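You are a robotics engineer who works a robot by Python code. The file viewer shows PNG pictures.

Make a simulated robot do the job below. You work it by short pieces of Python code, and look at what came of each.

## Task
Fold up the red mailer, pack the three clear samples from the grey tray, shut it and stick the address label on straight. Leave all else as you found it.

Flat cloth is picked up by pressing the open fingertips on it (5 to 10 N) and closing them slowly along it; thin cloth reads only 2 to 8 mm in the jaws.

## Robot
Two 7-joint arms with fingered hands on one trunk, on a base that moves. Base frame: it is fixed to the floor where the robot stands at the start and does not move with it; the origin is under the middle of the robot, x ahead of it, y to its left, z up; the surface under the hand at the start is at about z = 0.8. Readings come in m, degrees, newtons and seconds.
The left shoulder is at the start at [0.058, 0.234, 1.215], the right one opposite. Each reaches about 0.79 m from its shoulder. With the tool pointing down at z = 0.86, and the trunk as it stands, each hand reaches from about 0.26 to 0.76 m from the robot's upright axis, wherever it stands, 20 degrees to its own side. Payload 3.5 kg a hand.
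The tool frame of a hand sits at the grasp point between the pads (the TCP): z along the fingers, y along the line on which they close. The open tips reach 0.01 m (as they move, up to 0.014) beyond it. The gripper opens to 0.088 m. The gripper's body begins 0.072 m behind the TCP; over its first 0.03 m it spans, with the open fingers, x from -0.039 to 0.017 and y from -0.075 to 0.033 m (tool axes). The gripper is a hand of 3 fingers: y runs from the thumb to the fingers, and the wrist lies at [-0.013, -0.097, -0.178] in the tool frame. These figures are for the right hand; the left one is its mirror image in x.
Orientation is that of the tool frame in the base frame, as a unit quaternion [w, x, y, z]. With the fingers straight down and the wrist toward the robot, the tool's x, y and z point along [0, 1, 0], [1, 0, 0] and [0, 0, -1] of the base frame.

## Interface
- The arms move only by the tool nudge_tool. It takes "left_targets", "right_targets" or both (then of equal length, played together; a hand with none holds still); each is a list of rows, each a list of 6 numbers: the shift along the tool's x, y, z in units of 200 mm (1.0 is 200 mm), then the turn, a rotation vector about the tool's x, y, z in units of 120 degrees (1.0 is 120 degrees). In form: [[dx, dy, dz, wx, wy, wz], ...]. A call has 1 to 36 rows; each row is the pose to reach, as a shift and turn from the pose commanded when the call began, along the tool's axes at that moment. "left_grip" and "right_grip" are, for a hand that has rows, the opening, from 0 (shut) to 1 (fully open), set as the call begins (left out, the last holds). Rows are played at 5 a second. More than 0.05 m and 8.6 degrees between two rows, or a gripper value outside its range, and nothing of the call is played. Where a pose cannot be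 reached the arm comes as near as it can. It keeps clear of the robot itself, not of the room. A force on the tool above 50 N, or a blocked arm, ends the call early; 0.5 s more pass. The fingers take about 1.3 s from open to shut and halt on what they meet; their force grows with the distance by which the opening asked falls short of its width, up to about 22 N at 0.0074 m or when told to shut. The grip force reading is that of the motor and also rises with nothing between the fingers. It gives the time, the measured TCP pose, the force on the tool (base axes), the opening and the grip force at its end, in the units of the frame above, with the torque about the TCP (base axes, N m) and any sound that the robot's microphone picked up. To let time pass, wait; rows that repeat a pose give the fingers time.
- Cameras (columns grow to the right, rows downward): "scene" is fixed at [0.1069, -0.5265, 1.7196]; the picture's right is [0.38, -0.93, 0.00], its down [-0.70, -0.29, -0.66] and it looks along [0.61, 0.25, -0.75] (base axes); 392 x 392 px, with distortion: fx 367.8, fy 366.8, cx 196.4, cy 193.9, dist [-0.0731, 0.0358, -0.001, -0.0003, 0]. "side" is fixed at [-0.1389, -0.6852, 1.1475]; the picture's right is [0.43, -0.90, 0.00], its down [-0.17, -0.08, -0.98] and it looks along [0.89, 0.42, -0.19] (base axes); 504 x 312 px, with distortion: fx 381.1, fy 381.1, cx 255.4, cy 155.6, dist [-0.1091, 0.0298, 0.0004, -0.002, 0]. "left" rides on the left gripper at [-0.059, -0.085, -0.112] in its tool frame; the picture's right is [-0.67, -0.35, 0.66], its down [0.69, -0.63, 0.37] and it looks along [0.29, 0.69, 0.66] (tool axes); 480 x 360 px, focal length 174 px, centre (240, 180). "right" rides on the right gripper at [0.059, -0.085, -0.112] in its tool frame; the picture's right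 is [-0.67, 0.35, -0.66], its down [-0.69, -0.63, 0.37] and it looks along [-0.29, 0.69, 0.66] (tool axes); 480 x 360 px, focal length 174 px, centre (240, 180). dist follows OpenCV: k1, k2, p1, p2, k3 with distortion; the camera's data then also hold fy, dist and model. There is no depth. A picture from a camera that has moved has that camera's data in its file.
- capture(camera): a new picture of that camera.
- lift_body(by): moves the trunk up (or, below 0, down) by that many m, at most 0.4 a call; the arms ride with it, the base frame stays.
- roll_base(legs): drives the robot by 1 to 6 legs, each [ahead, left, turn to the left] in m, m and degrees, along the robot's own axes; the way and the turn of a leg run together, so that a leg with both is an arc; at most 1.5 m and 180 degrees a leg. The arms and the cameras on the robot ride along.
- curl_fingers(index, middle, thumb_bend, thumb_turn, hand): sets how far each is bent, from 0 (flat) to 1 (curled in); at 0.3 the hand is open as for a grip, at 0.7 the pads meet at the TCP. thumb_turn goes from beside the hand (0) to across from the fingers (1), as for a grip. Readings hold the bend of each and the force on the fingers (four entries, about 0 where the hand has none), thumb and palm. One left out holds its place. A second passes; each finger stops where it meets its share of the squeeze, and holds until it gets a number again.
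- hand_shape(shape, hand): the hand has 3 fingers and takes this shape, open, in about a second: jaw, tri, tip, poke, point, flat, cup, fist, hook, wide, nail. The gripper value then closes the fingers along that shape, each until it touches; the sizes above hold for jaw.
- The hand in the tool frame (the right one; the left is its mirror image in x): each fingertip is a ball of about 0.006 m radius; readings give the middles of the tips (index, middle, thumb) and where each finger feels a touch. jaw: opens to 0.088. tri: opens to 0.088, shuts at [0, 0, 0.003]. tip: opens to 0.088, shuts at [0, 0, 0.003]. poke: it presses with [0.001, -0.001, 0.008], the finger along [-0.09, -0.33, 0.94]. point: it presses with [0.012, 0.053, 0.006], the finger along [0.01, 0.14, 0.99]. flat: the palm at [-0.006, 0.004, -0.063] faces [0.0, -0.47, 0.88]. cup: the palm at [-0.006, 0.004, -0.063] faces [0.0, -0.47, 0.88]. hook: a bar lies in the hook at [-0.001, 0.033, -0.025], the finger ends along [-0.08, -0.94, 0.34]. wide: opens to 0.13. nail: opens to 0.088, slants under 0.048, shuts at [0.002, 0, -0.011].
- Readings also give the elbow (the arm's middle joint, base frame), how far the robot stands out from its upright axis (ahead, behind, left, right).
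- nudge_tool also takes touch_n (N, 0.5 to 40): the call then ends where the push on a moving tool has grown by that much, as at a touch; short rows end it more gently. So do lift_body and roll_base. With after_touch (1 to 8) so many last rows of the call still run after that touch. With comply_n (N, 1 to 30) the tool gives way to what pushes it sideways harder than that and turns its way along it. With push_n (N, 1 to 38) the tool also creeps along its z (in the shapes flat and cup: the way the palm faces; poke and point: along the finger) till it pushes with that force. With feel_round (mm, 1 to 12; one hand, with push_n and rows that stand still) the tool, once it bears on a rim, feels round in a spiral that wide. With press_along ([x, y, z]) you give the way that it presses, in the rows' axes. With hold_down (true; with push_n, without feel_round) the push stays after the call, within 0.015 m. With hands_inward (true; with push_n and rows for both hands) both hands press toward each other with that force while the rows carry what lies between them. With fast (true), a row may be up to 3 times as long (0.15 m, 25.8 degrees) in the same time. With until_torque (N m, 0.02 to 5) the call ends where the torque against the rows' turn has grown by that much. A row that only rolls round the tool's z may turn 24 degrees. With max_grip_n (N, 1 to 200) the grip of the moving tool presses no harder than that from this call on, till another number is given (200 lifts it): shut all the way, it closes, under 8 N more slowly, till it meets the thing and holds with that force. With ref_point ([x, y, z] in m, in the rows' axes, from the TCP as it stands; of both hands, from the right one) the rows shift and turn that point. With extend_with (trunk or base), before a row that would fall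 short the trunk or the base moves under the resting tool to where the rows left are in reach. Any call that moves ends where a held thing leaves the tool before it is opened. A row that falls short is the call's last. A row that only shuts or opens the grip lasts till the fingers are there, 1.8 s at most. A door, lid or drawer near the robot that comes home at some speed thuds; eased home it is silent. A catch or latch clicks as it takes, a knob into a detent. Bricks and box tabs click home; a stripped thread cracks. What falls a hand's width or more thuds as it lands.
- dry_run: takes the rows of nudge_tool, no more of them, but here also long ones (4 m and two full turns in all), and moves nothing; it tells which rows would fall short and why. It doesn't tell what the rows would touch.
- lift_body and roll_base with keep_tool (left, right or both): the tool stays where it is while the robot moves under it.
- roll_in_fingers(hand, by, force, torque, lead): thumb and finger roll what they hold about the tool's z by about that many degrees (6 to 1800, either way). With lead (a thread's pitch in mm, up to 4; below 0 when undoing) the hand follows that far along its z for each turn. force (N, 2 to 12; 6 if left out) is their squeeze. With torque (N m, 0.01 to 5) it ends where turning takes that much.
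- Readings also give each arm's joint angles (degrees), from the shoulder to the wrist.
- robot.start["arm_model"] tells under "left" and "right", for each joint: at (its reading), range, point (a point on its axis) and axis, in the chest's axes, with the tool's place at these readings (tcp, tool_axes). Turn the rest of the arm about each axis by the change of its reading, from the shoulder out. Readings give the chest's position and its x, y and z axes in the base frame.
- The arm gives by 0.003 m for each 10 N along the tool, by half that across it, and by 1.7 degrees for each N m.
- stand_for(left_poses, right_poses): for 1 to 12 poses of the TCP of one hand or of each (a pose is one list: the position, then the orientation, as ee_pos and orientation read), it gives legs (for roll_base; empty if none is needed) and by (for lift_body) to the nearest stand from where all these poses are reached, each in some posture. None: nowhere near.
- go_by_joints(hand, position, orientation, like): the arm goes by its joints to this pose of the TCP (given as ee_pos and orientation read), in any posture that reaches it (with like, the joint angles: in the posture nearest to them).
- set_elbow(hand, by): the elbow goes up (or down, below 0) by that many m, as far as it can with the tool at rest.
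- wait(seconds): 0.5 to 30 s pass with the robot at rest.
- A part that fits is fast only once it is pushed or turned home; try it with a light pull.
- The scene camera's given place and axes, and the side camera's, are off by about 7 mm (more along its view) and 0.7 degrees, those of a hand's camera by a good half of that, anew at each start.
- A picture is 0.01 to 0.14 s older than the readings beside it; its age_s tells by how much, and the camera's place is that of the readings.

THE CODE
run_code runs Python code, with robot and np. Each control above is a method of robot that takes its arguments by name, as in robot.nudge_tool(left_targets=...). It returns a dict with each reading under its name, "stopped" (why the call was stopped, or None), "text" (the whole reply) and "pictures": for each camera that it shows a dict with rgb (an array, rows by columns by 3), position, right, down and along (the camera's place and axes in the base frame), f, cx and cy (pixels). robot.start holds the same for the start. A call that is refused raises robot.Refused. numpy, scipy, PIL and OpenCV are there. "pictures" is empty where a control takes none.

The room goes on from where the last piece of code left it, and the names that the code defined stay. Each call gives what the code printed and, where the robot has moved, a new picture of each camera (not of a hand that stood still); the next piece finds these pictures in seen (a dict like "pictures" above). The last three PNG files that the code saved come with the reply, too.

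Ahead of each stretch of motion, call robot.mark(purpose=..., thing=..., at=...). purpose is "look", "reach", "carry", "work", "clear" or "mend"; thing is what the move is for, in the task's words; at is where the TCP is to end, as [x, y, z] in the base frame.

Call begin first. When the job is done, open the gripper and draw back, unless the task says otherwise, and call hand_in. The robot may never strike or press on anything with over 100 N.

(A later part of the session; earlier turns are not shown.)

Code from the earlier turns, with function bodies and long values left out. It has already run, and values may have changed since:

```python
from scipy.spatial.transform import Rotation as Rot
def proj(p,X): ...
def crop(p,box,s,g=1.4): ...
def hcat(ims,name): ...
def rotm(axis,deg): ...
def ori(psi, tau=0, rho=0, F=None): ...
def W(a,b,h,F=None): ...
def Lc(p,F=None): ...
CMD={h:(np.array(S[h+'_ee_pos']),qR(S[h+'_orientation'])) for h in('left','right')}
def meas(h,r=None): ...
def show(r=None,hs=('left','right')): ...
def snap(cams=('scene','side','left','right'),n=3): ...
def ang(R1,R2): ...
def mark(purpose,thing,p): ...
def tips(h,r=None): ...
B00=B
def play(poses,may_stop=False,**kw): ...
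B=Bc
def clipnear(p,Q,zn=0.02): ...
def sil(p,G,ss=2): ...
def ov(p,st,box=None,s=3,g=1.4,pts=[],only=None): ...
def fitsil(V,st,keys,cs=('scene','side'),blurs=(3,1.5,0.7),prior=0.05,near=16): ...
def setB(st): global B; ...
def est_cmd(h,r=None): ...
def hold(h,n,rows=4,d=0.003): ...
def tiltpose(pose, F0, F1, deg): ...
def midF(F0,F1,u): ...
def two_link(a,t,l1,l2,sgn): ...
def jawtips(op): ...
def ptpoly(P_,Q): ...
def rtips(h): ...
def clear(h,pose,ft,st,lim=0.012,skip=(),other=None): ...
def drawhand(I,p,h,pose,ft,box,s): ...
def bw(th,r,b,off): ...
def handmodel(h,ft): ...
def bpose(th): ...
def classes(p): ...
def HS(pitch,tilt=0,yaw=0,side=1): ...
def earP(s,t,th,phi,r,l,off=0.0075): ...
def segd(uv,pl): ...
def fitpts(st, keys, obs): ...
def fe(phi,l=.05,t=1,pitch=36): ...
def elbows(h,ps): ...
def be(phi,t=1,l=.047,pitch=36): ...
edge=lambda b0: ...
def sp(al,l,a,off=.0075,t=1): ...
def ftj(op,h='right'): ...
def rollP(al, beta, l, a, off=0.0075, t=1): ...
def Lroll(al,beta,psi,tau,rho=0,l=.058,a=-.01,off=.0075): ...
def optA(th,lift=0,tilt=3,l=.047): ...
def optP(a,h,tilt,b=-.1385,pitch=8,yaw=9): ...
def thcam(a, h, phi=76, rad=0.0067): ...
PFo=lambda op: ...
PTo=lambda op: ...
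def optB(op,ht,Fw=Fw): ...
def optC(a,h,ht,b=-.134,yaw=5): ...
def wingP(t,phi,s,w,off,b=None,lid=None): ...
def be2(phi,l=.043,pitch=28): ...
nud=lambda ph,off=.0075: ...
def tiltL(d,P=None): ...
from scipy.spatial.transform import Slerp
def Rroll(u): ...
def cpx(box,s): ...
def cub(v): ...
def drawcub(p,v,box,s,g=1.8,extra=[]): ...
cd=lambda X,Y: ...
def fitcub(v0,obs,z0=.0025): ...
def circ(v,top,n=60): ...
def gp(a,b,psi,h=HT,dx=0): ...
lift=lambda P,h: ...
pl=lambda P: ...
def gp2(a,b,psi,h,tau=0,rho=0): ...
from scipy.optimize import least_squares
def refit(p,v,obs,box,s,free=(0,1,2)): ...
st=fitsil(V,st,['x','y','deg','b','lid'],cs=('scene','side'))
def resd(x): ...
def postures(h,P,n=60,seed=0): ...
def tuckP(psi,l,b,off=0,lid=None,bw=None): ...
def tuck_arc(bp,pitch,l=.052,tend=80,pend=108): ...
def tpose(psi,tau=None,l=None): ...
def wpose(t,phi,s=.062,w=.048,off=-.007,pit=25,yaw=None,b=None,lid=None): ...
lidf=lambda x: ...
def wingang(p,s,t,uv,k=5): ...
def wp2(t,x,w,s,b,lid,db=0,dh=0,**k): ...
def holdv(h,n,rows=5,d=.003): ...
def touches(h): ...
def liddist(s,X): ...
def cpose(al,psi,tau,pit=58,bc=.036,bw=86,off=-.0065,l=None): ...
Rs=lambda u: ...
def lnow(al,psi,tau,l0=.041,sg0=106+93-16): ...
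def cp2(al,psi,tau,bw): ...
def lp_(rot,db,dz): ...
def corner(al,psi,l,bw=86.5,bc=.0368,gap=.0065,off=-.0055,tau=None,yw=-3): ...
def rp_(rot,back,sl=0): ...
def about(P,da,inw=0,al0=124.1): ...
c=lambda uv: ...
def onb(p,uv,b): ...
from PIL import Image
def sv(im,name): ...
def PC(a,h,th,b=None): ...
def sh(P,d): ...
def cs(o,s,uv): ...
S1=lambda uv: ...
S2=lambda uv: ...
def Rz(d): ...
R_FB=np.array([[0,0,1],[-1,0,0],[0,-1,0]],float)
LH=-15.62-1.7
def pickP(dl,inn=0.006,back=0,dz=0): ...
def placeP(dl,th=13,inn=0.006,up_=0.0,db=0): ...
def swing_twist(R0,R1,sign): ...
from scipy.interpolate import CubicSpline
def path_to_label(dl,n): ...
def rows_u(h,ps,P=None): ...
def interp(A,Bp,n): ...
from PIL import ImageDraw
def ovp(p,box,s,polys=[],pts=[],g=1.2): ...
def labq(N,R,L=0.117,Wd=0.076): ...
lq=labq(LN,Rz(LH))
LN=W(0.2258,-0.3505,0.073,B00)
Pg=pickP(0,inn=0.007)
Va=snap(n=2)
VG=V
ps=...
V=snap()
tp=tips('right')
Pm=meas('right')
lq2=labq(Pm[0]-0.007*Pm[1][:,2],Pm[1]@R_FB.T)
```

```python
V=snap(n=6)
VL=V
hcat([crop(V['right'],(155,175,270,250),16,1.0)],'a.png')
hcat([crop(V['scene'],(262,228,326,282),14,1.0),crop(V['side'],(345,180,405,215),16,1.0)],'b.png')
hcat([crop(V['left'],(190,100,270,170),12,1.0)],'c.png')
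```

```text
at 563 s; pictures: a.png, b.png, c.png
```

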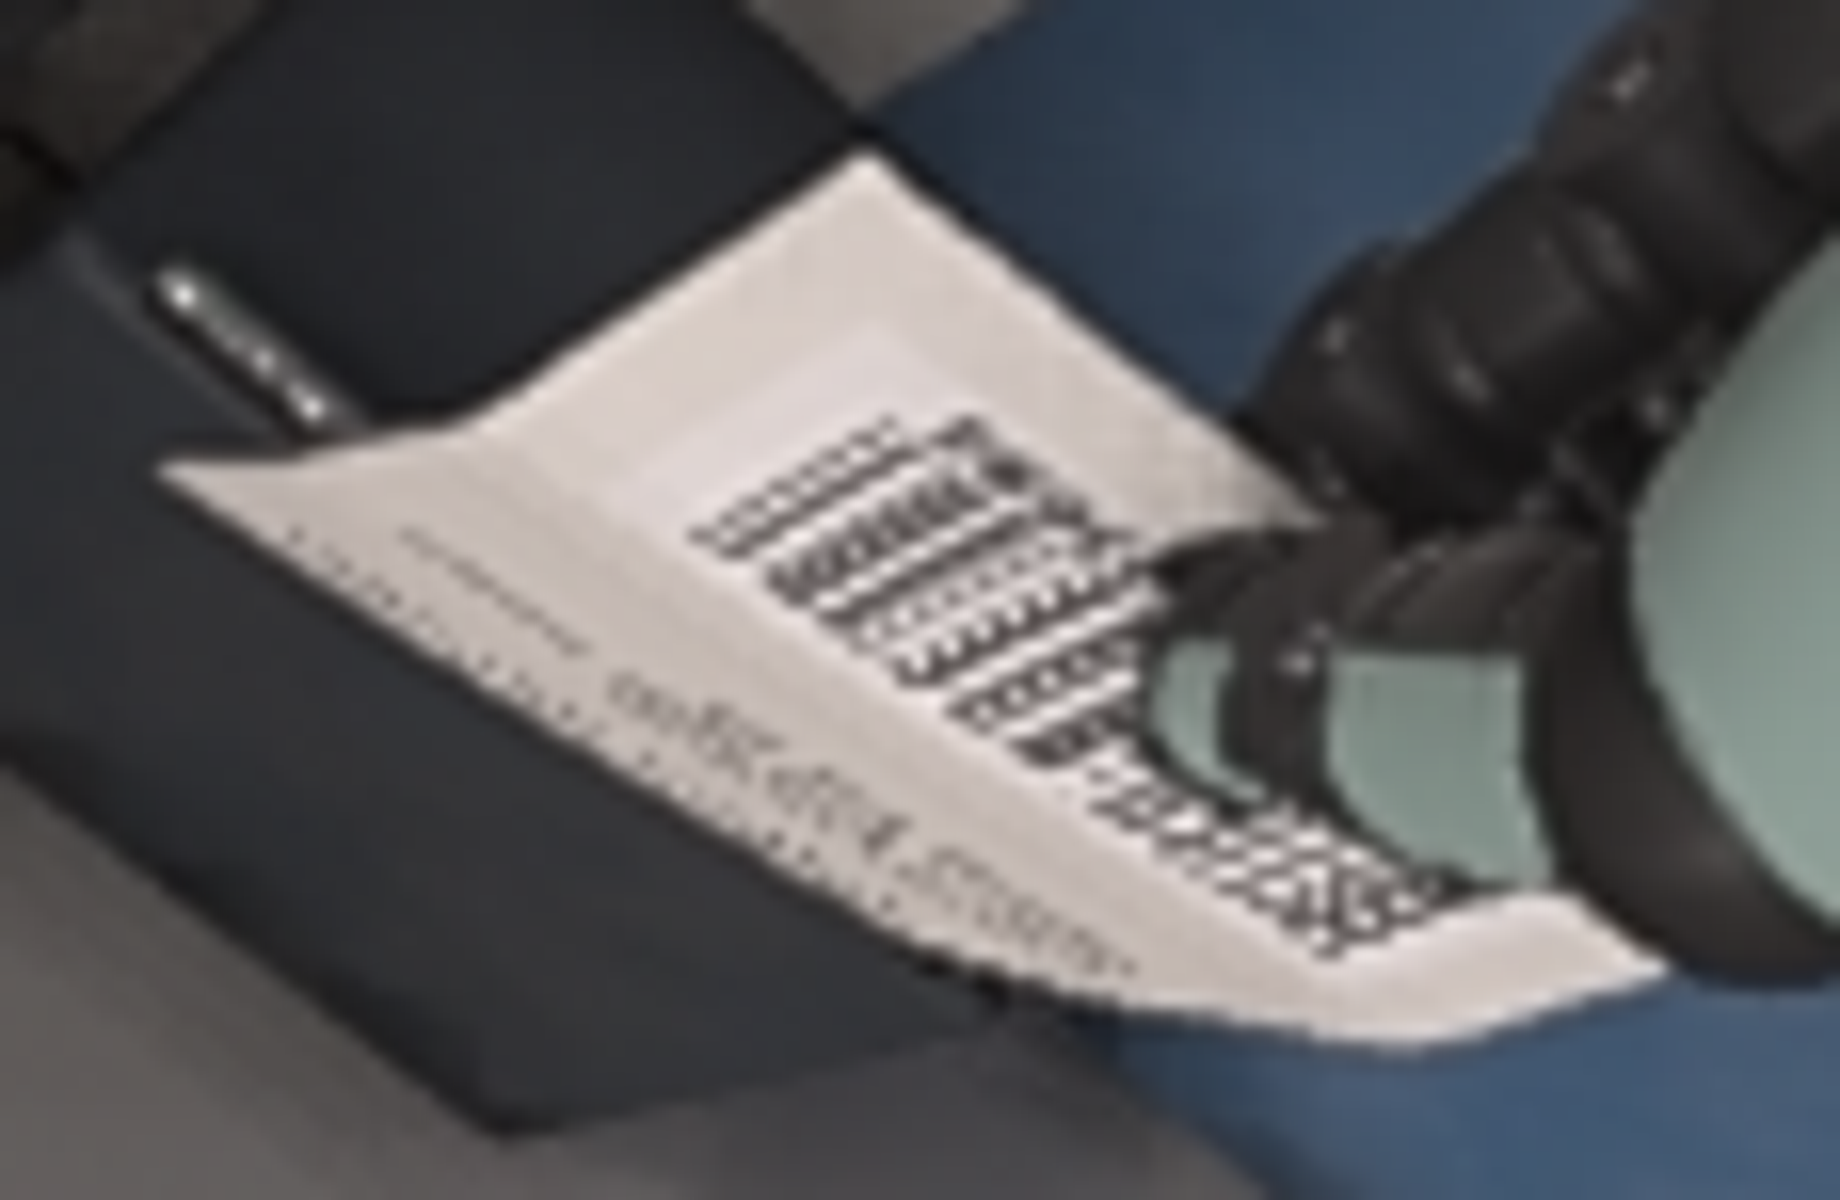

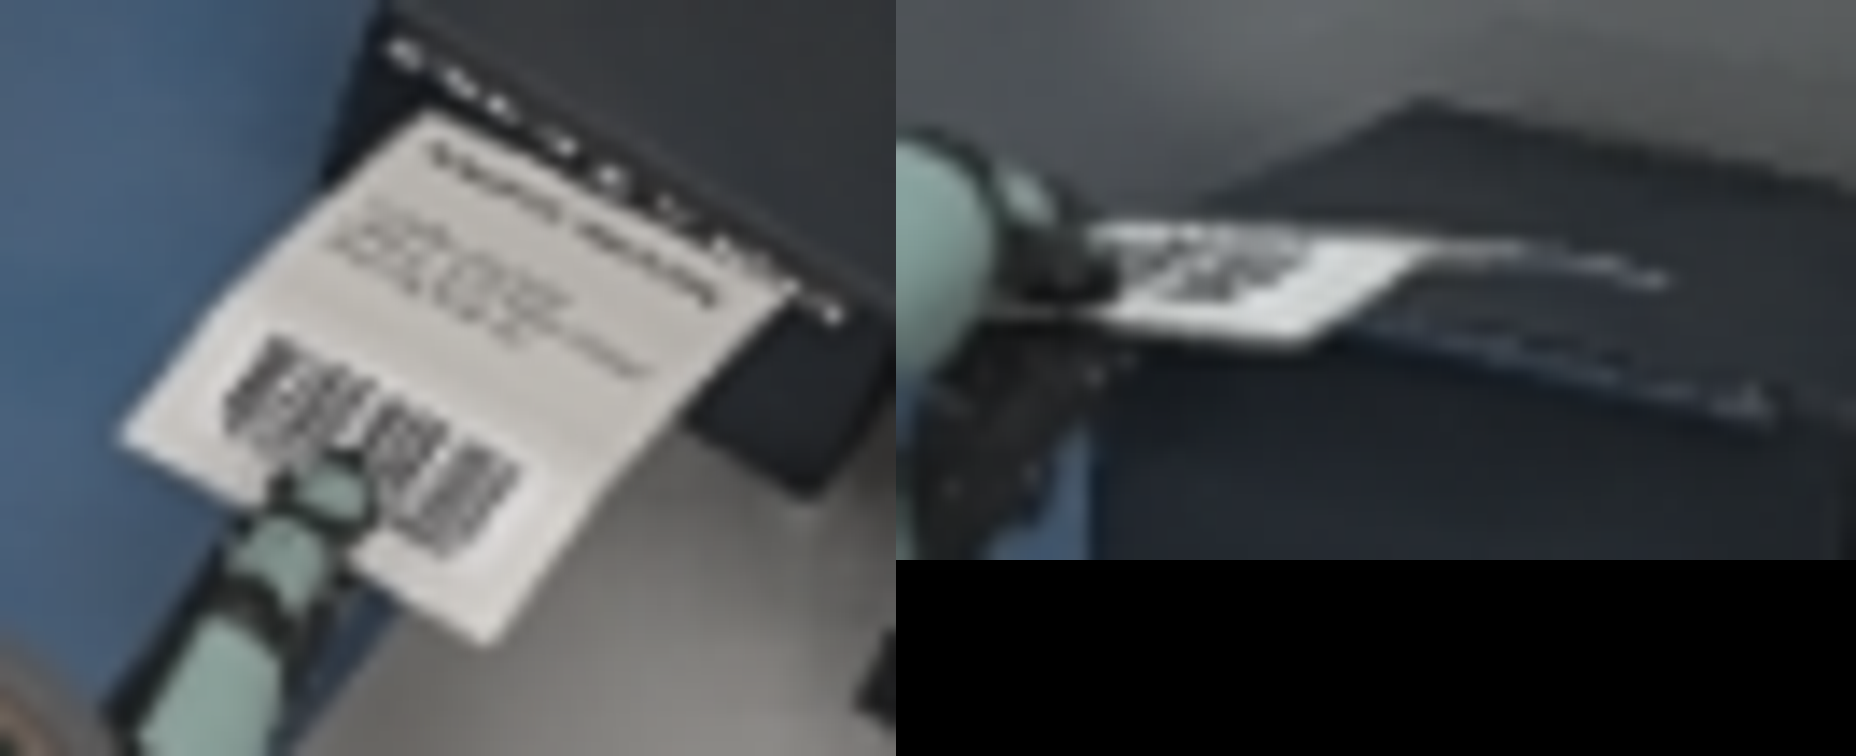

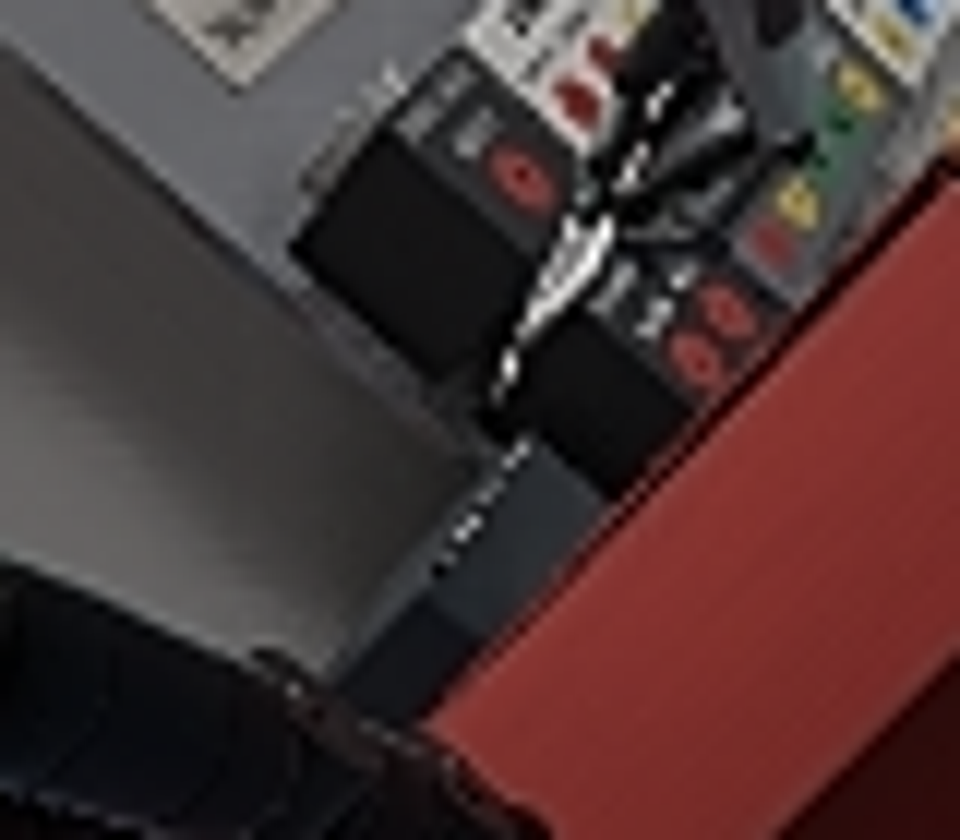

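```python
LL,LW=0.117,0.076
def labpts(N,R,k1,k2):
    # returns 4x2x3: rows near,h1,h2,far ; cols left,right
    out=[];p=np.array(N,float);Rk=R
    for i,k in enumerate((0,k1,k2,None)):
        out.append([p+R[:,1]*LW/2,p-R[:,1]*LW/2])
        if k is None: break
        Rk=Rk@rotm(np.array([0,1.,0]),k); p=p+Rk[:,0]*LL/3
    return np.array(out)
def eul(r,p,y): return Rz(y)@rotm(np.array([0,1.,0]),p)@rotm(np.array([1.,0,0]),r)
def inhand(P,x):
    Rh=P[1]@R_FB.T   # x ahead, y left, z up of the hand
    return labpts(P[0]+Rh@np.array(x[:3]),Rh@eul(*x[3:6]),x[6],x[7])
def camoff(p,rv,dt=np.zeros(3)):
    q=dict(p); M=np.array([p['right'],p['down'],p['along']]).T
    M2=M@Rot.from_rotvec(np.radians(rv)).as_matrix()
    q['right'],q['down'],q['along']=M2[:,0],M2[:,1],M2[:,2]; q['position']=np.array(p['position'])+M@np.array(dt)
    return q
Hc=lambda uv: cs((155,175),16,uv); Sc=lambda uv: cs((262,228),14,uv); Dc=lambda uv: cs((345,180),16,(uv[0]-896,uv[1]))
obs=[('right',(0,1),Hc((868,148)),1),('right',(1,1),Hc((475,425)),1),('right',(2,1),Hc((290,460)),.3),('right',(3,1),Hc((152,468)),1),('right',(0,0),Hc((1675,968)),.5),('right',(1,0),Hc((1425,1050)),.7),('right',(3,0),Hc((960,975)),.2),
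('scene',(0,0),Sc((113,437)),2),('scene',(0,1),Sc((490,652)),2),('scene',(1,1),Sc((592,503)),1),('scene',(3,1),Sc((800,288)),2),('scene',(3,0),Sc((428,108)),2),('scene',(1,0),Sc((218,308)),1),
('side',(0,1),Dc((1300,350)),2),('side',(1,1),Dc((1425,252)),1.5),('side',(3,1),Dc((1675,283)),1.5)]
Pm=meas('right')
def res(x):
    Q=inhand(Pm,x); Q2=Q+x[11:14]; cam=camoff(VL['right'],x[8:11]); o=[]
    for c,ij,uv,w in obs:
        o+=list(w*(np.ravel(proj(cam,Q[ij]) if c=='right' else proj(VL[c],Q2[ij]))-uv))
    o+=list((x[8:11]-np.array([0.15,-1.0,0]))/0.4)+list(x[11:14]/0.003)
    return np.array(o)
f=least_squares(res,np.r_[-0.007,0,0,0,0,0,20,5,0,-1,0,0,0,0],x_scale=np.r_[[.001]*3,[1]*8,[.001]*3])
XH=f.x; print(np.round(XH,4)); print(np.round(f.fun,1))
Q=inhand(Pm,XH); print(np.round([[Lc(p,B00) for p in r_] for r_ in Q],4))
```

```text
[-4.90000e-03  2.40000e-03 -2.00000e-04 -7.57770e+00 -4.43720e+00
 -7.96300e-01  1.84223e+01  1.24180e+00  9.45000e-02 -8.99300e-01
 -2.65400e-01 -1.50000e-03  5.00000e-04  2.80000e-03]
[-0.9  0.8 -0.4 -0.4 -0.  -0.   0.7  0.6  4.8 -1.4 -2.  -0.1 -1.  -0.4
 -0.2  0.1 -1.7  0.1  0.1 -0.5 -2.2  0.4  0.6 -0.5  0.8 -1.2  0.2 -0.
  1.6  0.6  1.7 -0.2 -0.1  0.3 -0.7 -0.5  0.2  0.9]
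[[[ 0.1258 -0.3084  0.1001]
  [ 0.1218 -0.3837  0.1098]]

 [[ 0.1647 -0.3101  0.1029]
  [ 0.1607 -0.3854  0.1126]]

 [[ 0.2024 -0.3133  0.0933]
  [ 0.1984 -0.3886  0.103 ]]

 [[ 0.2398 -0.3166  0.083 ]
  [ 0.2358 -0.3919  0.0927]]]
at 563 s; pictures: none, as the robot has not moved
```

```python
st.update(lid=91.3)
def lidh(a): return 0.0812-(0.0815-a)*0.0035/0.155
SEG=LL/3
def layP(phi1,phi2,phi3,dz=0.0,X=None,da=0,db=0,dyaw=0):
    X=XH if X is None else X
    Rb=Rz(st['deg']+dyaw); ey=np.array([0,1.,0])
    far=W(0.0585+da,-0.020+db,lidh(0.0585)+dz,B)
    N=far-SEG*sum((Rb@rotm(ey,p))[:,0] for p in (phi1,phi2,phi3))
    Rh=Rb@rotm(ey,phi1)@eul(*X[3:6]).T
    return (N-Rh@np.array(X[:3]),Rh@R_FB)
ftR=rtips('right')
for ph in ((10,27,30),(12,29,32),(12,22,0),(15,20,0),(15,25,0),(18,25,0),(20,25,0),(12,30,0)):
    P=layP(*ph); print(ph,np.round(Lc(P[0],B),4),clear('right',P,ftR,st,lim=0.02), clear('right',P,ftj(0.25),st,lim=0.02))
print(ftj(0),ftj(0.25),ftj(0,'left'))
```

```text
(10, 27, 30) [-0.0437 -0.0223  0.1233] {'index/f': 13, 'indextip/f': 13, 'middle/f': 13, 'middletip/f': 13, 'index/lid': 12, 'indextip/lid': 12, 'middle/lid': 12, 'middletip/lid': 12, 'index/tuck': 12, 'indextip/tuck': 12, 'middle/tuck': 12, 'middletip/tuck': 12} {'indextip/floor': -2, 'middletip/floor': -4, 'index/f': 3, 'indextip/f': -8, 'middle/f': 3, 'middletip/f': -8, 'index/lid': 17, 'middle/lid': 16, 'index/tuck': 10, 'indextip/tuck': -3, 'middle/tuck': 10, 'middletip/tuck': -2, 'indextip/table': -10, 'middletip/table': -8}
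(12, 29, 32) [-0.0421 -0.0223  0.1269] {'index/f': 17, 'indextip/f': 17, 'middle/f': 18, 'middletip/f': 18, 'index/lid': 16, 'indextip/lid': 16, 'middle/lid': 17, 'middletip/lid': 17, 'index/tuck': 16, 'indextip/tuck': 16, 'middle/tuck': 17, 'middletip/tuck': 17} {'indextip/floor': -7, 'middletip/floor': -6, 'index/f': 3, 'indextip/f': -7, 'middle/f': 3, 'middletip/f': -6, 'index/lid': 16, 'indextip/lid': 19, 'middle/lid': 17, 'middletip/lid': 17, 'index/tuck': 11, 'indextip/tuck': -1, 'middle/tuck': 11, 'middletip/tuck': -2, 'indextip/table': -5, 'middletip/table': -3}
(12, 22, 0) [-0.0501 -0.0223  0.1019] {'index/f': -9, 'indextip/f': -9, 'middle/f': -8, 'middletip/f': -8, 'index/lid': -1, 'indextip/lid': -2, 'middle/lid': 0, 'middletip/lid': -1, 'index/tuck': -1, 'indextip/tuck': -1, 'middle/tuck': 0, 'middletip/tuck': 0} {'indextip/floor': 4, 'middletip/floor': 3, 'index/f': 12, 'indextip/f': 4, 'middle/f': 12, 'middletip/f': 3, 'index/tuck': 19, 'indextip/tuck': 11, 'middle/tuck': 19, 'middletip/tuck': 11, 'indextip/table': -30, 'middletip/table': -28}
(15, 20, 0) [-0.0502 -0.0223  0.1024] {'index/f': -6, 'indextip/f': -6, 'middle/f': -5, 'middletip/f': -5, 'index/lid': 0, 'indextip/lid': 0, 'middle/lid': 1, 'middletip/lid': 1, 'index/tuck': 0, 'indextip/tuck': 0, 'middle/tuck': 1, 'middletip/tuck': 1} {'indextip/floor': 8, 'middletip/floor': 8, 'index/f': 16, 'indextip/f': 8, 'middle/f': 15, 'middletip/f': 8, 'indextip/tuck': 15, 'middletip/tuck': 14, 'indextip/table': -28, 'middletip/table': -26}
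(15, 25, 0) [-0.0489 -0.0223  0.1055] {'index/f': -3, 'indextip/f': -3, 'middle/f': -3, 'middletip/f': -3, 'index/lid': 1, 'indextip/lid': 1, 'middle/lid': 2, 'middletip/lid': 2, 'index/tuck': 1, 'indextip/tuck': 1, 'middle/tuck': 2, 'middletip/tuck': 2} {'indextip/floor': 6, 'middletip/floor': 7, 'index/f': 14, 'indextip/f': 6, 'middle/f': 14, 'middletip/f': 7, 'indextip/tuck': 12, 'middletip/tuck': 12, 'indextip/table': -25, 'middletip/table': -23}
(18, 25, 0) [-0.0484 -0.0223  0.1072] {'index/f': 0, 'indextip/f': 0, 'middle/f': 1, 'middletip/f': 1, 'index/lid': 3, 'indextip/lid': 3, 'middle/lid': 4, 'middletip/lid': 4, 'index/tuck': 3, 'indextip/tuck': 3, 'middle/tuck': 4, 'middletip/tuck': 4} {'indextip/floor': 11, 'middletip/floor': 12, 'index/f': 17, 'indextip/f': 11, 'middle/f': 17, 'middletip/f': 11, 'indextip/tuck': 16, 'middletip/tuck': 17, 'indextip/table': -21, 'middletip/table': -19}
(20, 25, 0) [-0.048  -0.0223  0.1084] {'index/f': 2, 'indextip/f': 2, 'middle/f': 3, 'middletip/f': 3, 'index/lid': 5, 'indextip/lid': 5, 'middle/lid': 6, 'middletip/lid': 6, 'index/tuck': 5, 'indextip/tuck': 5, 'middle/tuck': 6, 'middletip/tuck': 6} {'indextip/floor': 15, 'middletip/floor': 15, 'index/f': 18, 'indextip/f': 14, 'middle/f': 18, 'middletip/f': 14, 'indextip/tuck': 20, 'middletip/tuck': 20, 'indextip/table': -18, 'middletip/table': -16}
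(12, 30, 0) [-0.0477 -0.0223  0.1068] {'index/f': -4, 'indextip/f': -4, 'middle/f': -3, 'middletip/f': -3, 'index/lid': -1, 'indextip/lid': -1, 'middle/lid': 0, 'middletip/lid': 0, 'index/tuck': -1, 'indextip/tuck': -1, 'middle/tuck': 0, 'middletip/tuck': 0} {'indextip/floor': 0, 'middletip/floor': 0, 'index/f': 10, 'indextip/f': 0, 'middle/f': 10, 'middletip/f': 0, 'index/tuck': 16, 'indextip/tuck': 7, 'middle/tuck': 16, 'middletip/tuck': 6, 'indextip/table': -26, 'middletip/table': -23}
[[ 0.005  0.006  0.004]
 [-0.009  0.006  0.003]
 [ 0.    -0.006  0.002]] [[ 0.005  0.131  0.004]
 [-0.009  0.131  0.003]
 [ 0.    -0.131  0.002]] [[ 0.005  0.006  0.004]
 [-0.009  0.006  0.003]
 [ 0.    -0.006  0.002]]
at 563 s; pictures: none, as the robot has not moved
```

```python
Ph=layP(10,27,30,dz=0.013)
Pe=layP(30,17,0); print(np.round(Lc(Pe[0],B),4),clear('right',Pe,ftR,st,lim=0.02),clear('right',Pe,ftj(0.015),st,lim=0.02))
CMD['left']=est_cmd('left')
PL0=CMD['left']; RLp=ori(-90,3,0,B)
print(np.round(Lc(PL0[0],B),4), ang(PL0[1],RLp), np.round(B.R.T@RLp,3))
PLr=(W(0.040,0.062,0.128,B),RLp)
PLp=(W(0.039,-0.020,0.090,B),RLp)
print(clear('left',PLp,ftj(0.006,'left')*[-1,1,1],st,lim=0.03,other=(Pe,ftR)))
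PR0=CMD['right']; n=18
tt=np.linspace(0,1,n+1)[1:]; ss=tt*tt*(3-2*tt)*0.6+0.4*tt
csR=CubicSpline([0,0.3,0.7,1],np.array([PR0[0],W(0.065,-0.255,0.150,B00),W(-0.025,-0.095,0.160,B00),Ph[0]]))
slR=Slerp([0,1],Rot.from_matrix([PR0[1],Ph[1]]))
psR=[(csR(s),slR(s).as_matrix()) for s in ss]
csL=CubicSpline([0,0.35,0.7,1],np.array([PL0[0],W(0.012,0.172,0.122,B),W(0.027,0.12,0.136,B),PLr[0]]))
slL=Slerp([0,1],Rot.from_matrix([PL0[1],PLr[1]]))
psL=[(csL(s),slL(s).as_matrix()) for s in ss]
print([round(float(Lc(inhand(P,XH)[3,0],B)[2]),3) for P in psR])
print([np.round(Lc(inhand(P,XH)[3,0],B00)[:2],3).tolist() for P in psR[:5]])
print([clear('left',P,ftj(0.083 if i<3 else 0.04 if i<7 else 0.006,'left')*[-1,1,1],st,lim=0.012) for i,P in enumerate(psL)])
print(robot.dry_run(right_targets=rows_u('right',psR+[layP(10,27,30),Pe,sh(Pe,-0.04*B.R[:,0]),sh(Pe,-0.06*B.R[:,0]-0.15*B.R[:,1]+[0,0,0.05])]),left_targets=rows_u('left',psL+[PLr,PLp,PLp,(W(-0.05,-0.02,0.09,B),RLp)]))['text'])
```

```text
[-0.0475 -0.0223  0.1087] {'index/f': 9, 'indextip/f': 9, 'middle/f': 10, 'middletip/f': 10, 'index/lid': 12, 'indextip/lid': 12, 'middle/lid': 13, 'middletip/lid': 13, 'index/tuck': 12, 'indextip/tuck': 12, 'middle/tuck': 13, 'middletip/tuck': 13} {'index/f': 6, 'indextip/f': 5, 'middle/f': 7, 'middletip/f': 7, 'index/lid': 12, 'indextip/lid': 5, 'middle/lid': 13, 'middletip/lid': 7, 'index/tuck': 12, 'indextip/tuck': 5, 'middle/tuck': 13, 'middletip/tuck': 7}
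[-0.0005  0.1836  0.0795] 25.081508045109114 [[ 1.     0.     0.   ]
 [ 0.    -0.999 -0.052]
 [ 0.     0.052 -0.999]]
{'thumb/lid': 22, 'thumbtip/lid': 0, 'index/lid': 29, 'indextip/lid': 0, 'middle/lid': 29, 'middletip/lid': 1}
[0.091, 0.096, 0.103, 0.109, 0.115, 0.12, 0.124, 0.126, 0.127, 0.127, 0.124, 0.121, 0.117, 0.112, 0.106, 0.101, 0.097, 0.093]
[[0.236, -0.308], [0.228, -0.296], [0.217, -0.281], [0.204, -0.262], [0.189, -0.239]]
[{}, {}, {}, {}, {}, {}, {}, {}, {}, {}, {}, {}, {}, {}, {}, {}, {}, {}]
every row is in reach
left fingertips at the last pose, as now bent (base frame): [[0.517, -0.202, 0.892], [0.531, -0.201, 0.89], [0.51, -0.103, 0.888]]
right fingertips at the last pose, as now bent (base frame): [[0.479, -0.315, 0.956], [0.476, -0.302, 0.957], [0.482, -0.311, 0.963]]
at 563 s; pictures: scene, side
```

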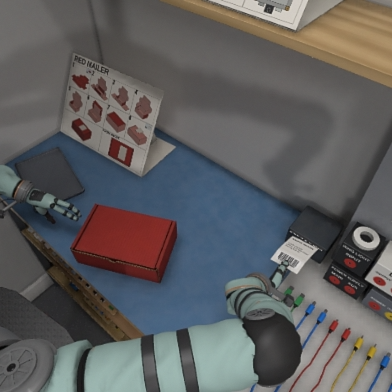

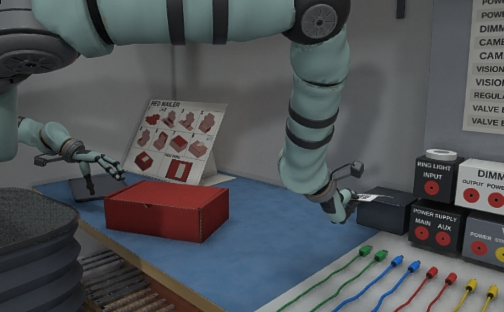

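```python
Ph=layP(10,27,30,dz=0.015)
csR=CubicSpline([0,0.3,0.65,0.9,1],np.array([PR0[0],W(0.065,-0.255,0.150,B00),W(-0.02,-0.10,0.168,B00),Ph[0]+[0,0,0.016]-0.02*B.R[:,1],Ph[0]]))
psR=[(csR(s),slR(s).as_matrix()) for s in ss]
print([round(float(Lc(inhand(P,XH)[3,0],B)[2]),3) for P in psR], max(np.linalg.norm(psR[i+1][0]-psR[i][0]) for i in range(n-1)))
mark('carry','address label',Ph[0])
r=play({'right':psR+[Ph],'left':psL+[PLr]},left_grip=0.07,may_stop=True)
show(); print(rtips('right'),rtips('left'))
V=snap(n=5); VH=V
Pm=meas('right'); Q=inhand(Pm,XH)
def outl(Q): return [Q[i,0] for i in range(4)]+[Q[i,1] for i in (3,2,1,0)]
tgt=[W(a_,b_,lidh(a_),B) for a_,b_ in ((0.0585,0.018),(0.0585,-0.058),(-0.0585,-0.058),(-0.0585,0.018))]
boxtop=[W(a_,b_,0.081,B) for a_,b_ in ((0.0815,0.125),(0.0815,-0.125),(-0.0825,-0.125),(-0.0825,0.125))]
hcat([ovp(V['scene'],(60,170,200,290),7,[outl(Q),boxtop],tips('right')),ovp(V['side'],(95,140,245,250),6,[outl(Q),boxtop],tips('right'))],'a.png')
hcat([ovp(camoff(V['right'],XH[8:11]),(80,90,380,340),5,[outl(Q),boxtop],tips('right'))],'b.png')
hcat([ovp(V['left'],(100,40,400,290),5,[outl(Q),boxtop],tips('right')+tips('left') if isinstance(tips('left'),list) else list(tips('right'))+list(tips('left')))],'c.png')
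```

```text
[0.09, 0.096, 0.102, 0.108, 0.114, 0.12, 0.124, 0.128, 0.131, 0.132, 0.131, 0.129, 0.125, 0.12, 0.114, 0.107, 0.101, 0.095] 0.03735473516255269
t 568.1 stopped None
  >> right_touch: [[0.0051, -0.0025, 0.0032], [-0.0096, -0.0015, 0.0014], [0.001, -0.0034, 0.0013]]
  >> left joints allow a turn about the tool's z of: [360.0, 0.0]
  >> right joints allow a turn about the tool's z of: [160.0, -70.0]
  left [0.0382 0.0621 0.1288] cmd [0.04  0.062 0.128] F [-0.  -0.2  0.9] op 0.0054 ff [0.0, 0.0, 0.1, 0.0, 0.0, 0.0] q [77, 56, -83, 100, -93, 39, 150]
  right [-0.0451 -0.0218  0.1378] cmd [-0.0437 -0.0223  0.1383] F [ 0.9  0.3 -0.1] op 0.0 ff [7.8, 3.9, 0.0, 0.0, 11.7, 0.1] q [99, 37, -113, 128, 47, -74, -34]
[[ 0.007   0.0009  0.0035]
 [-0.0089  0.0017  0.0005]
 [-0.0001 -0.0063  0.0021]] [[ 0.0053  0.0095  0.0046]
 [-0.0089  0.0086  0.0032]
 [-0.0003 -0.0103  0.0033]]
at 568 s; pictures: scene, right, left, side, a.png, b.png, c.png
```

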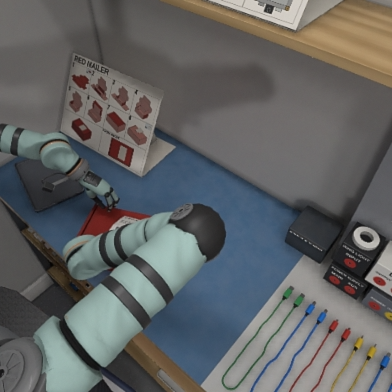

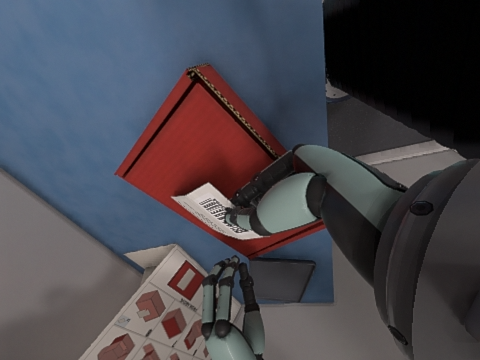

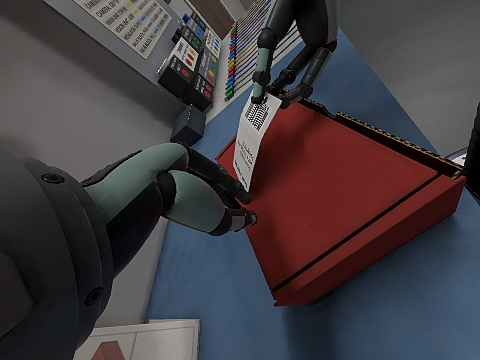

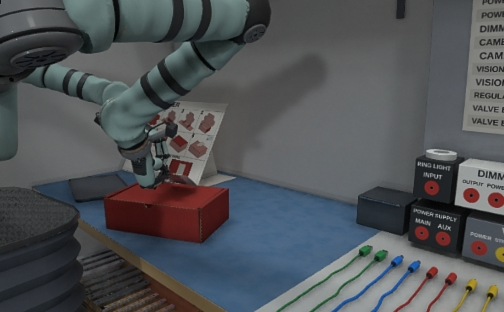

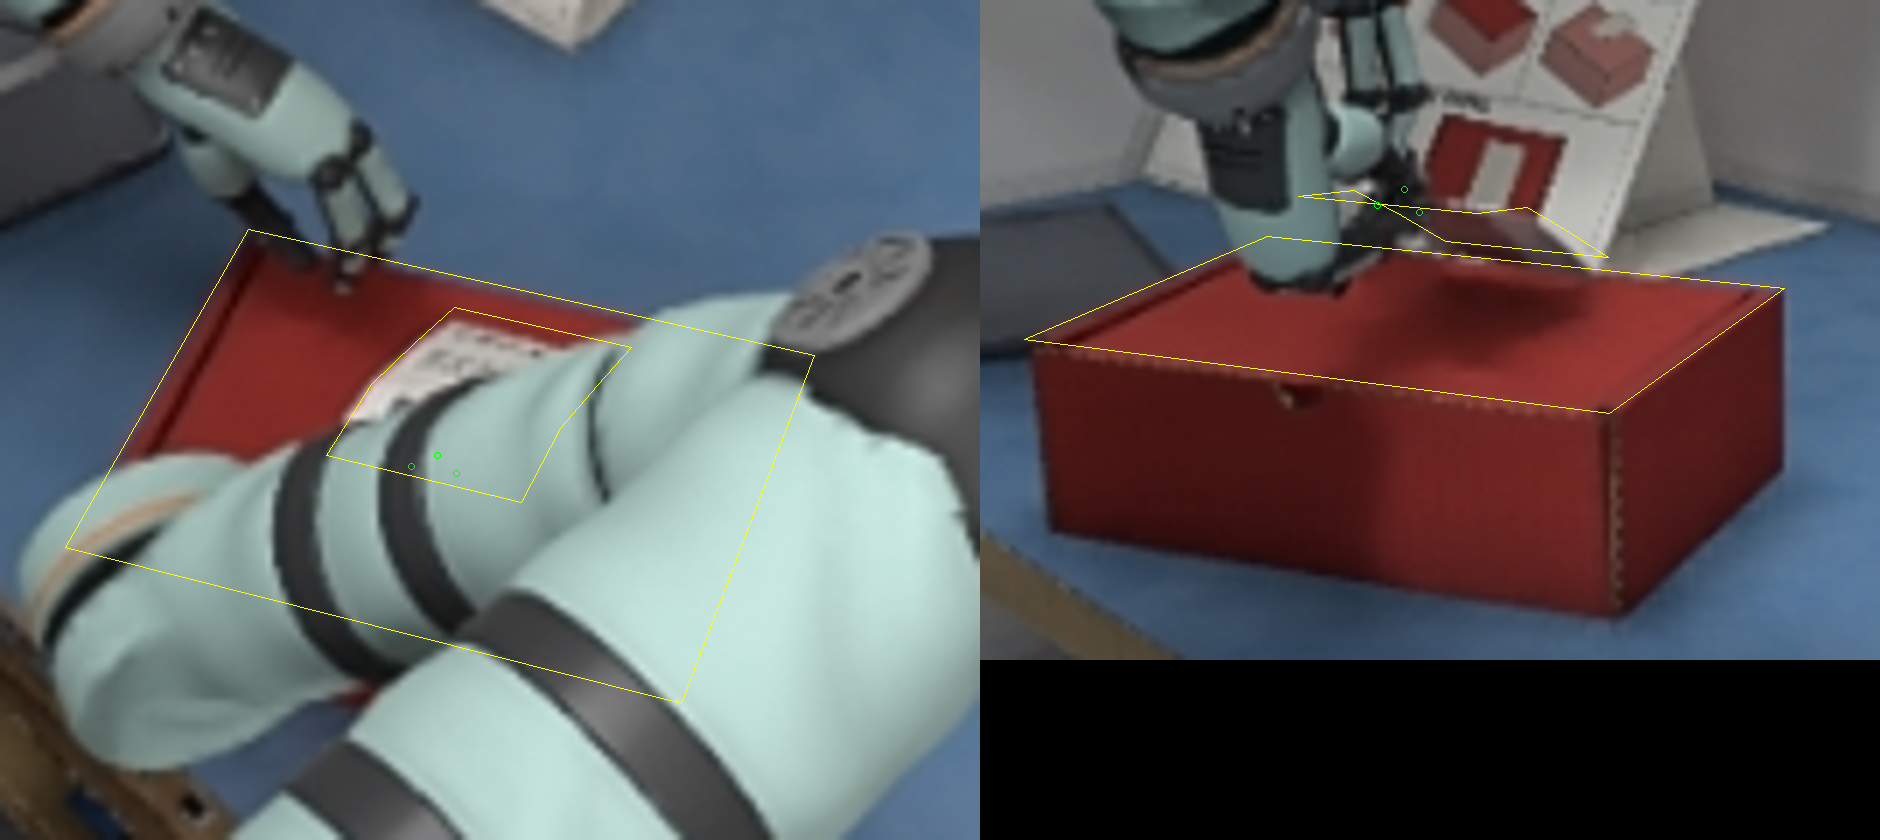

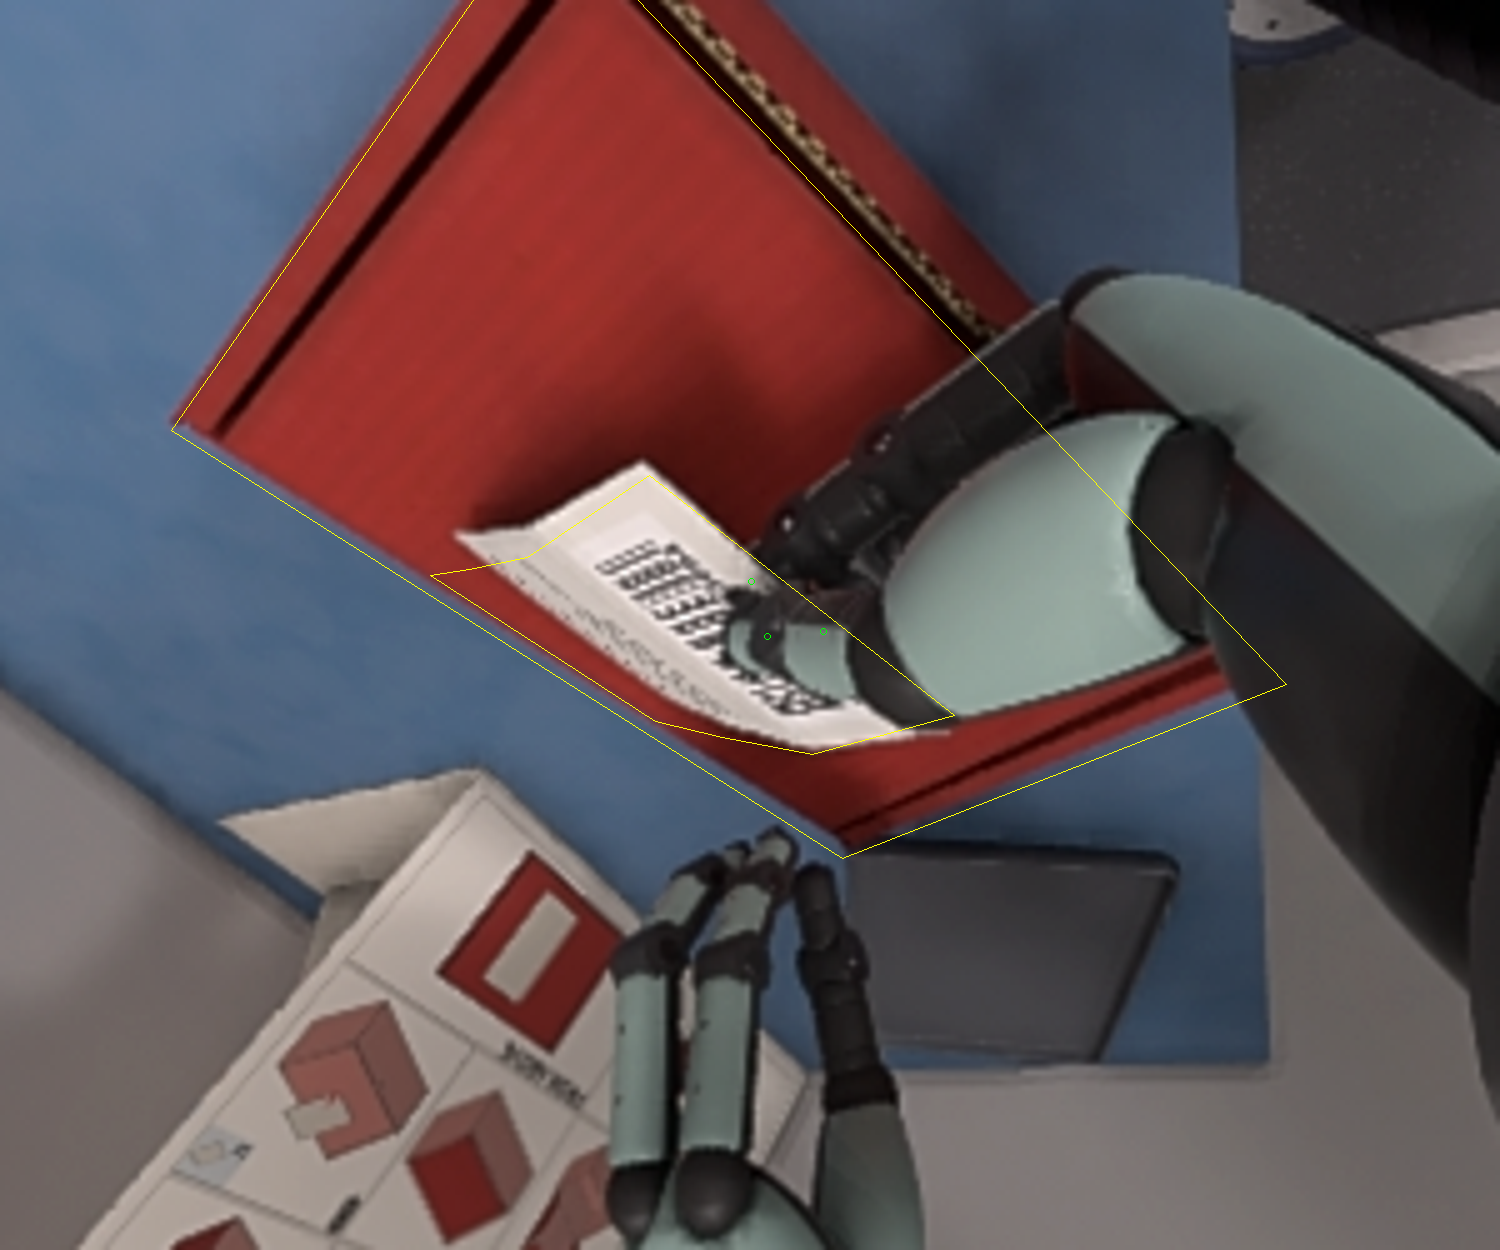

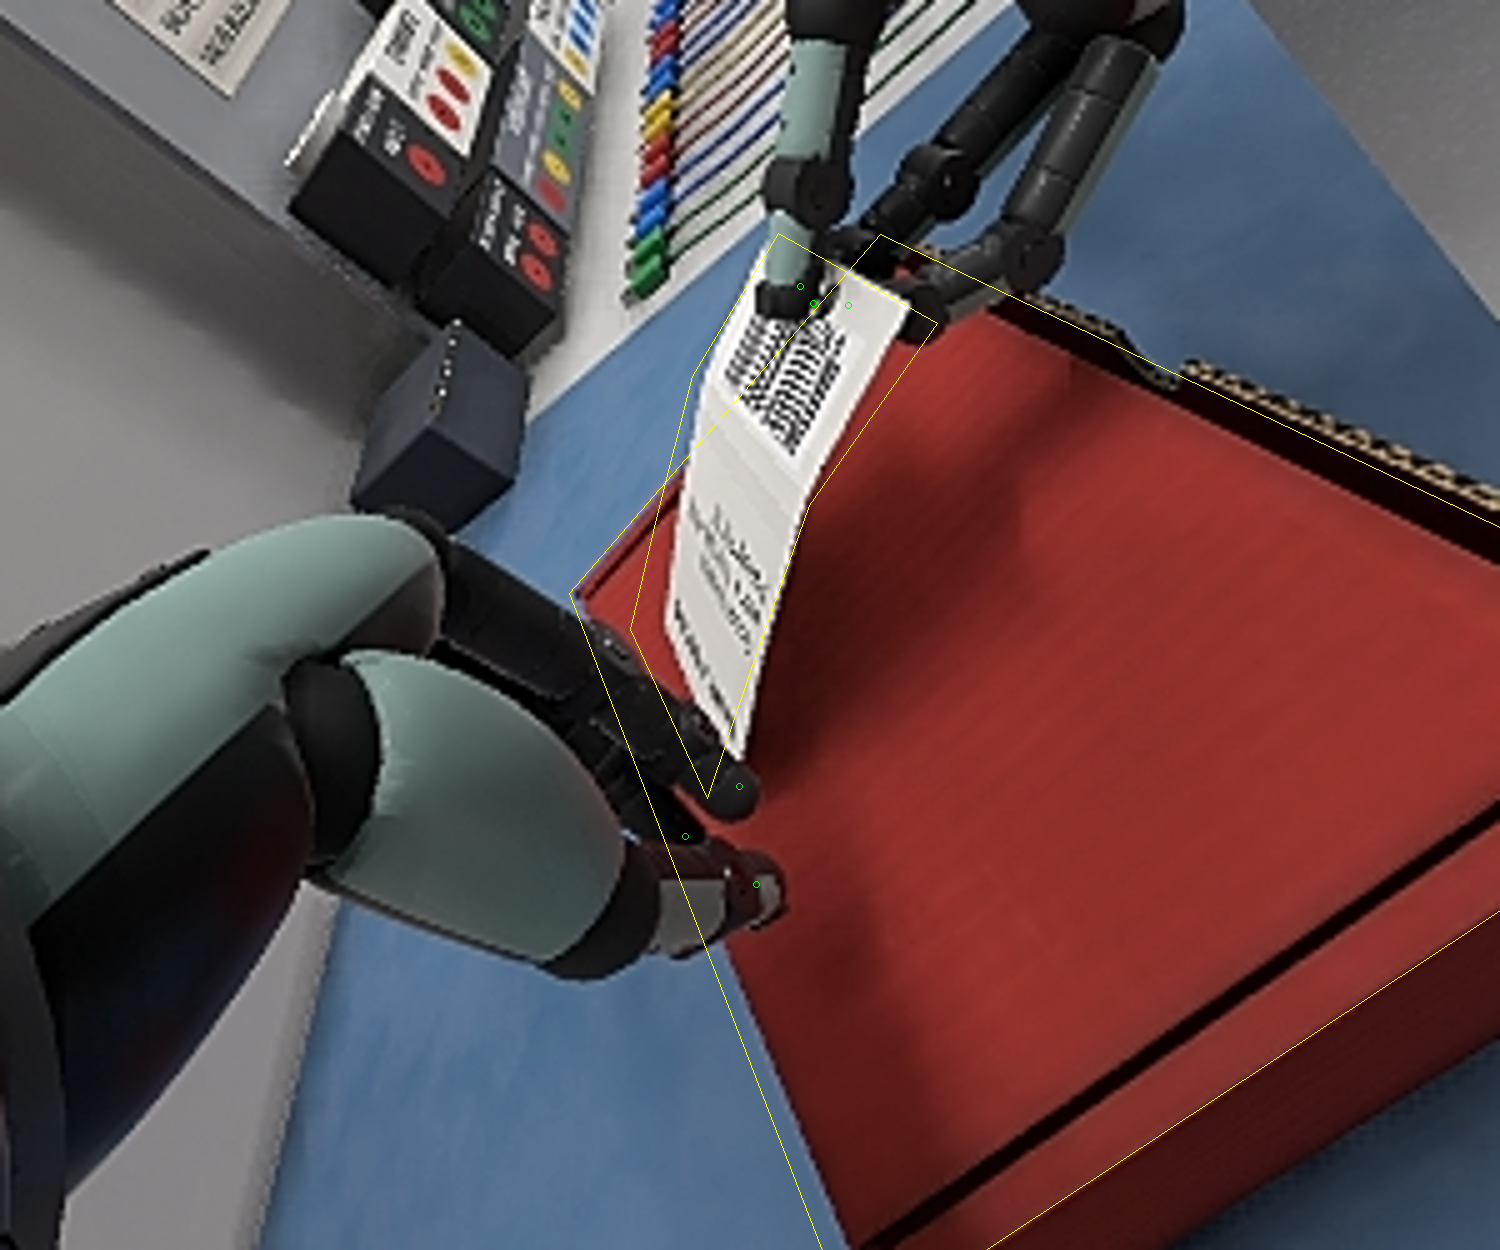

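```python
hcat([crop(V['right'],(160,170,280,250),16,1.0)],'a.png')
hcat([crop(V['left'],(220,80,300,200),11,1.0),crop(V['scene'],(90,200,160,240),14,1.0)],'b.png')
hcat([crop(V['side'],(140,160,210,200),24,1.2)],'c.png')
```

```text
at 568 s; pictures: a.png, b.png, c.png
```

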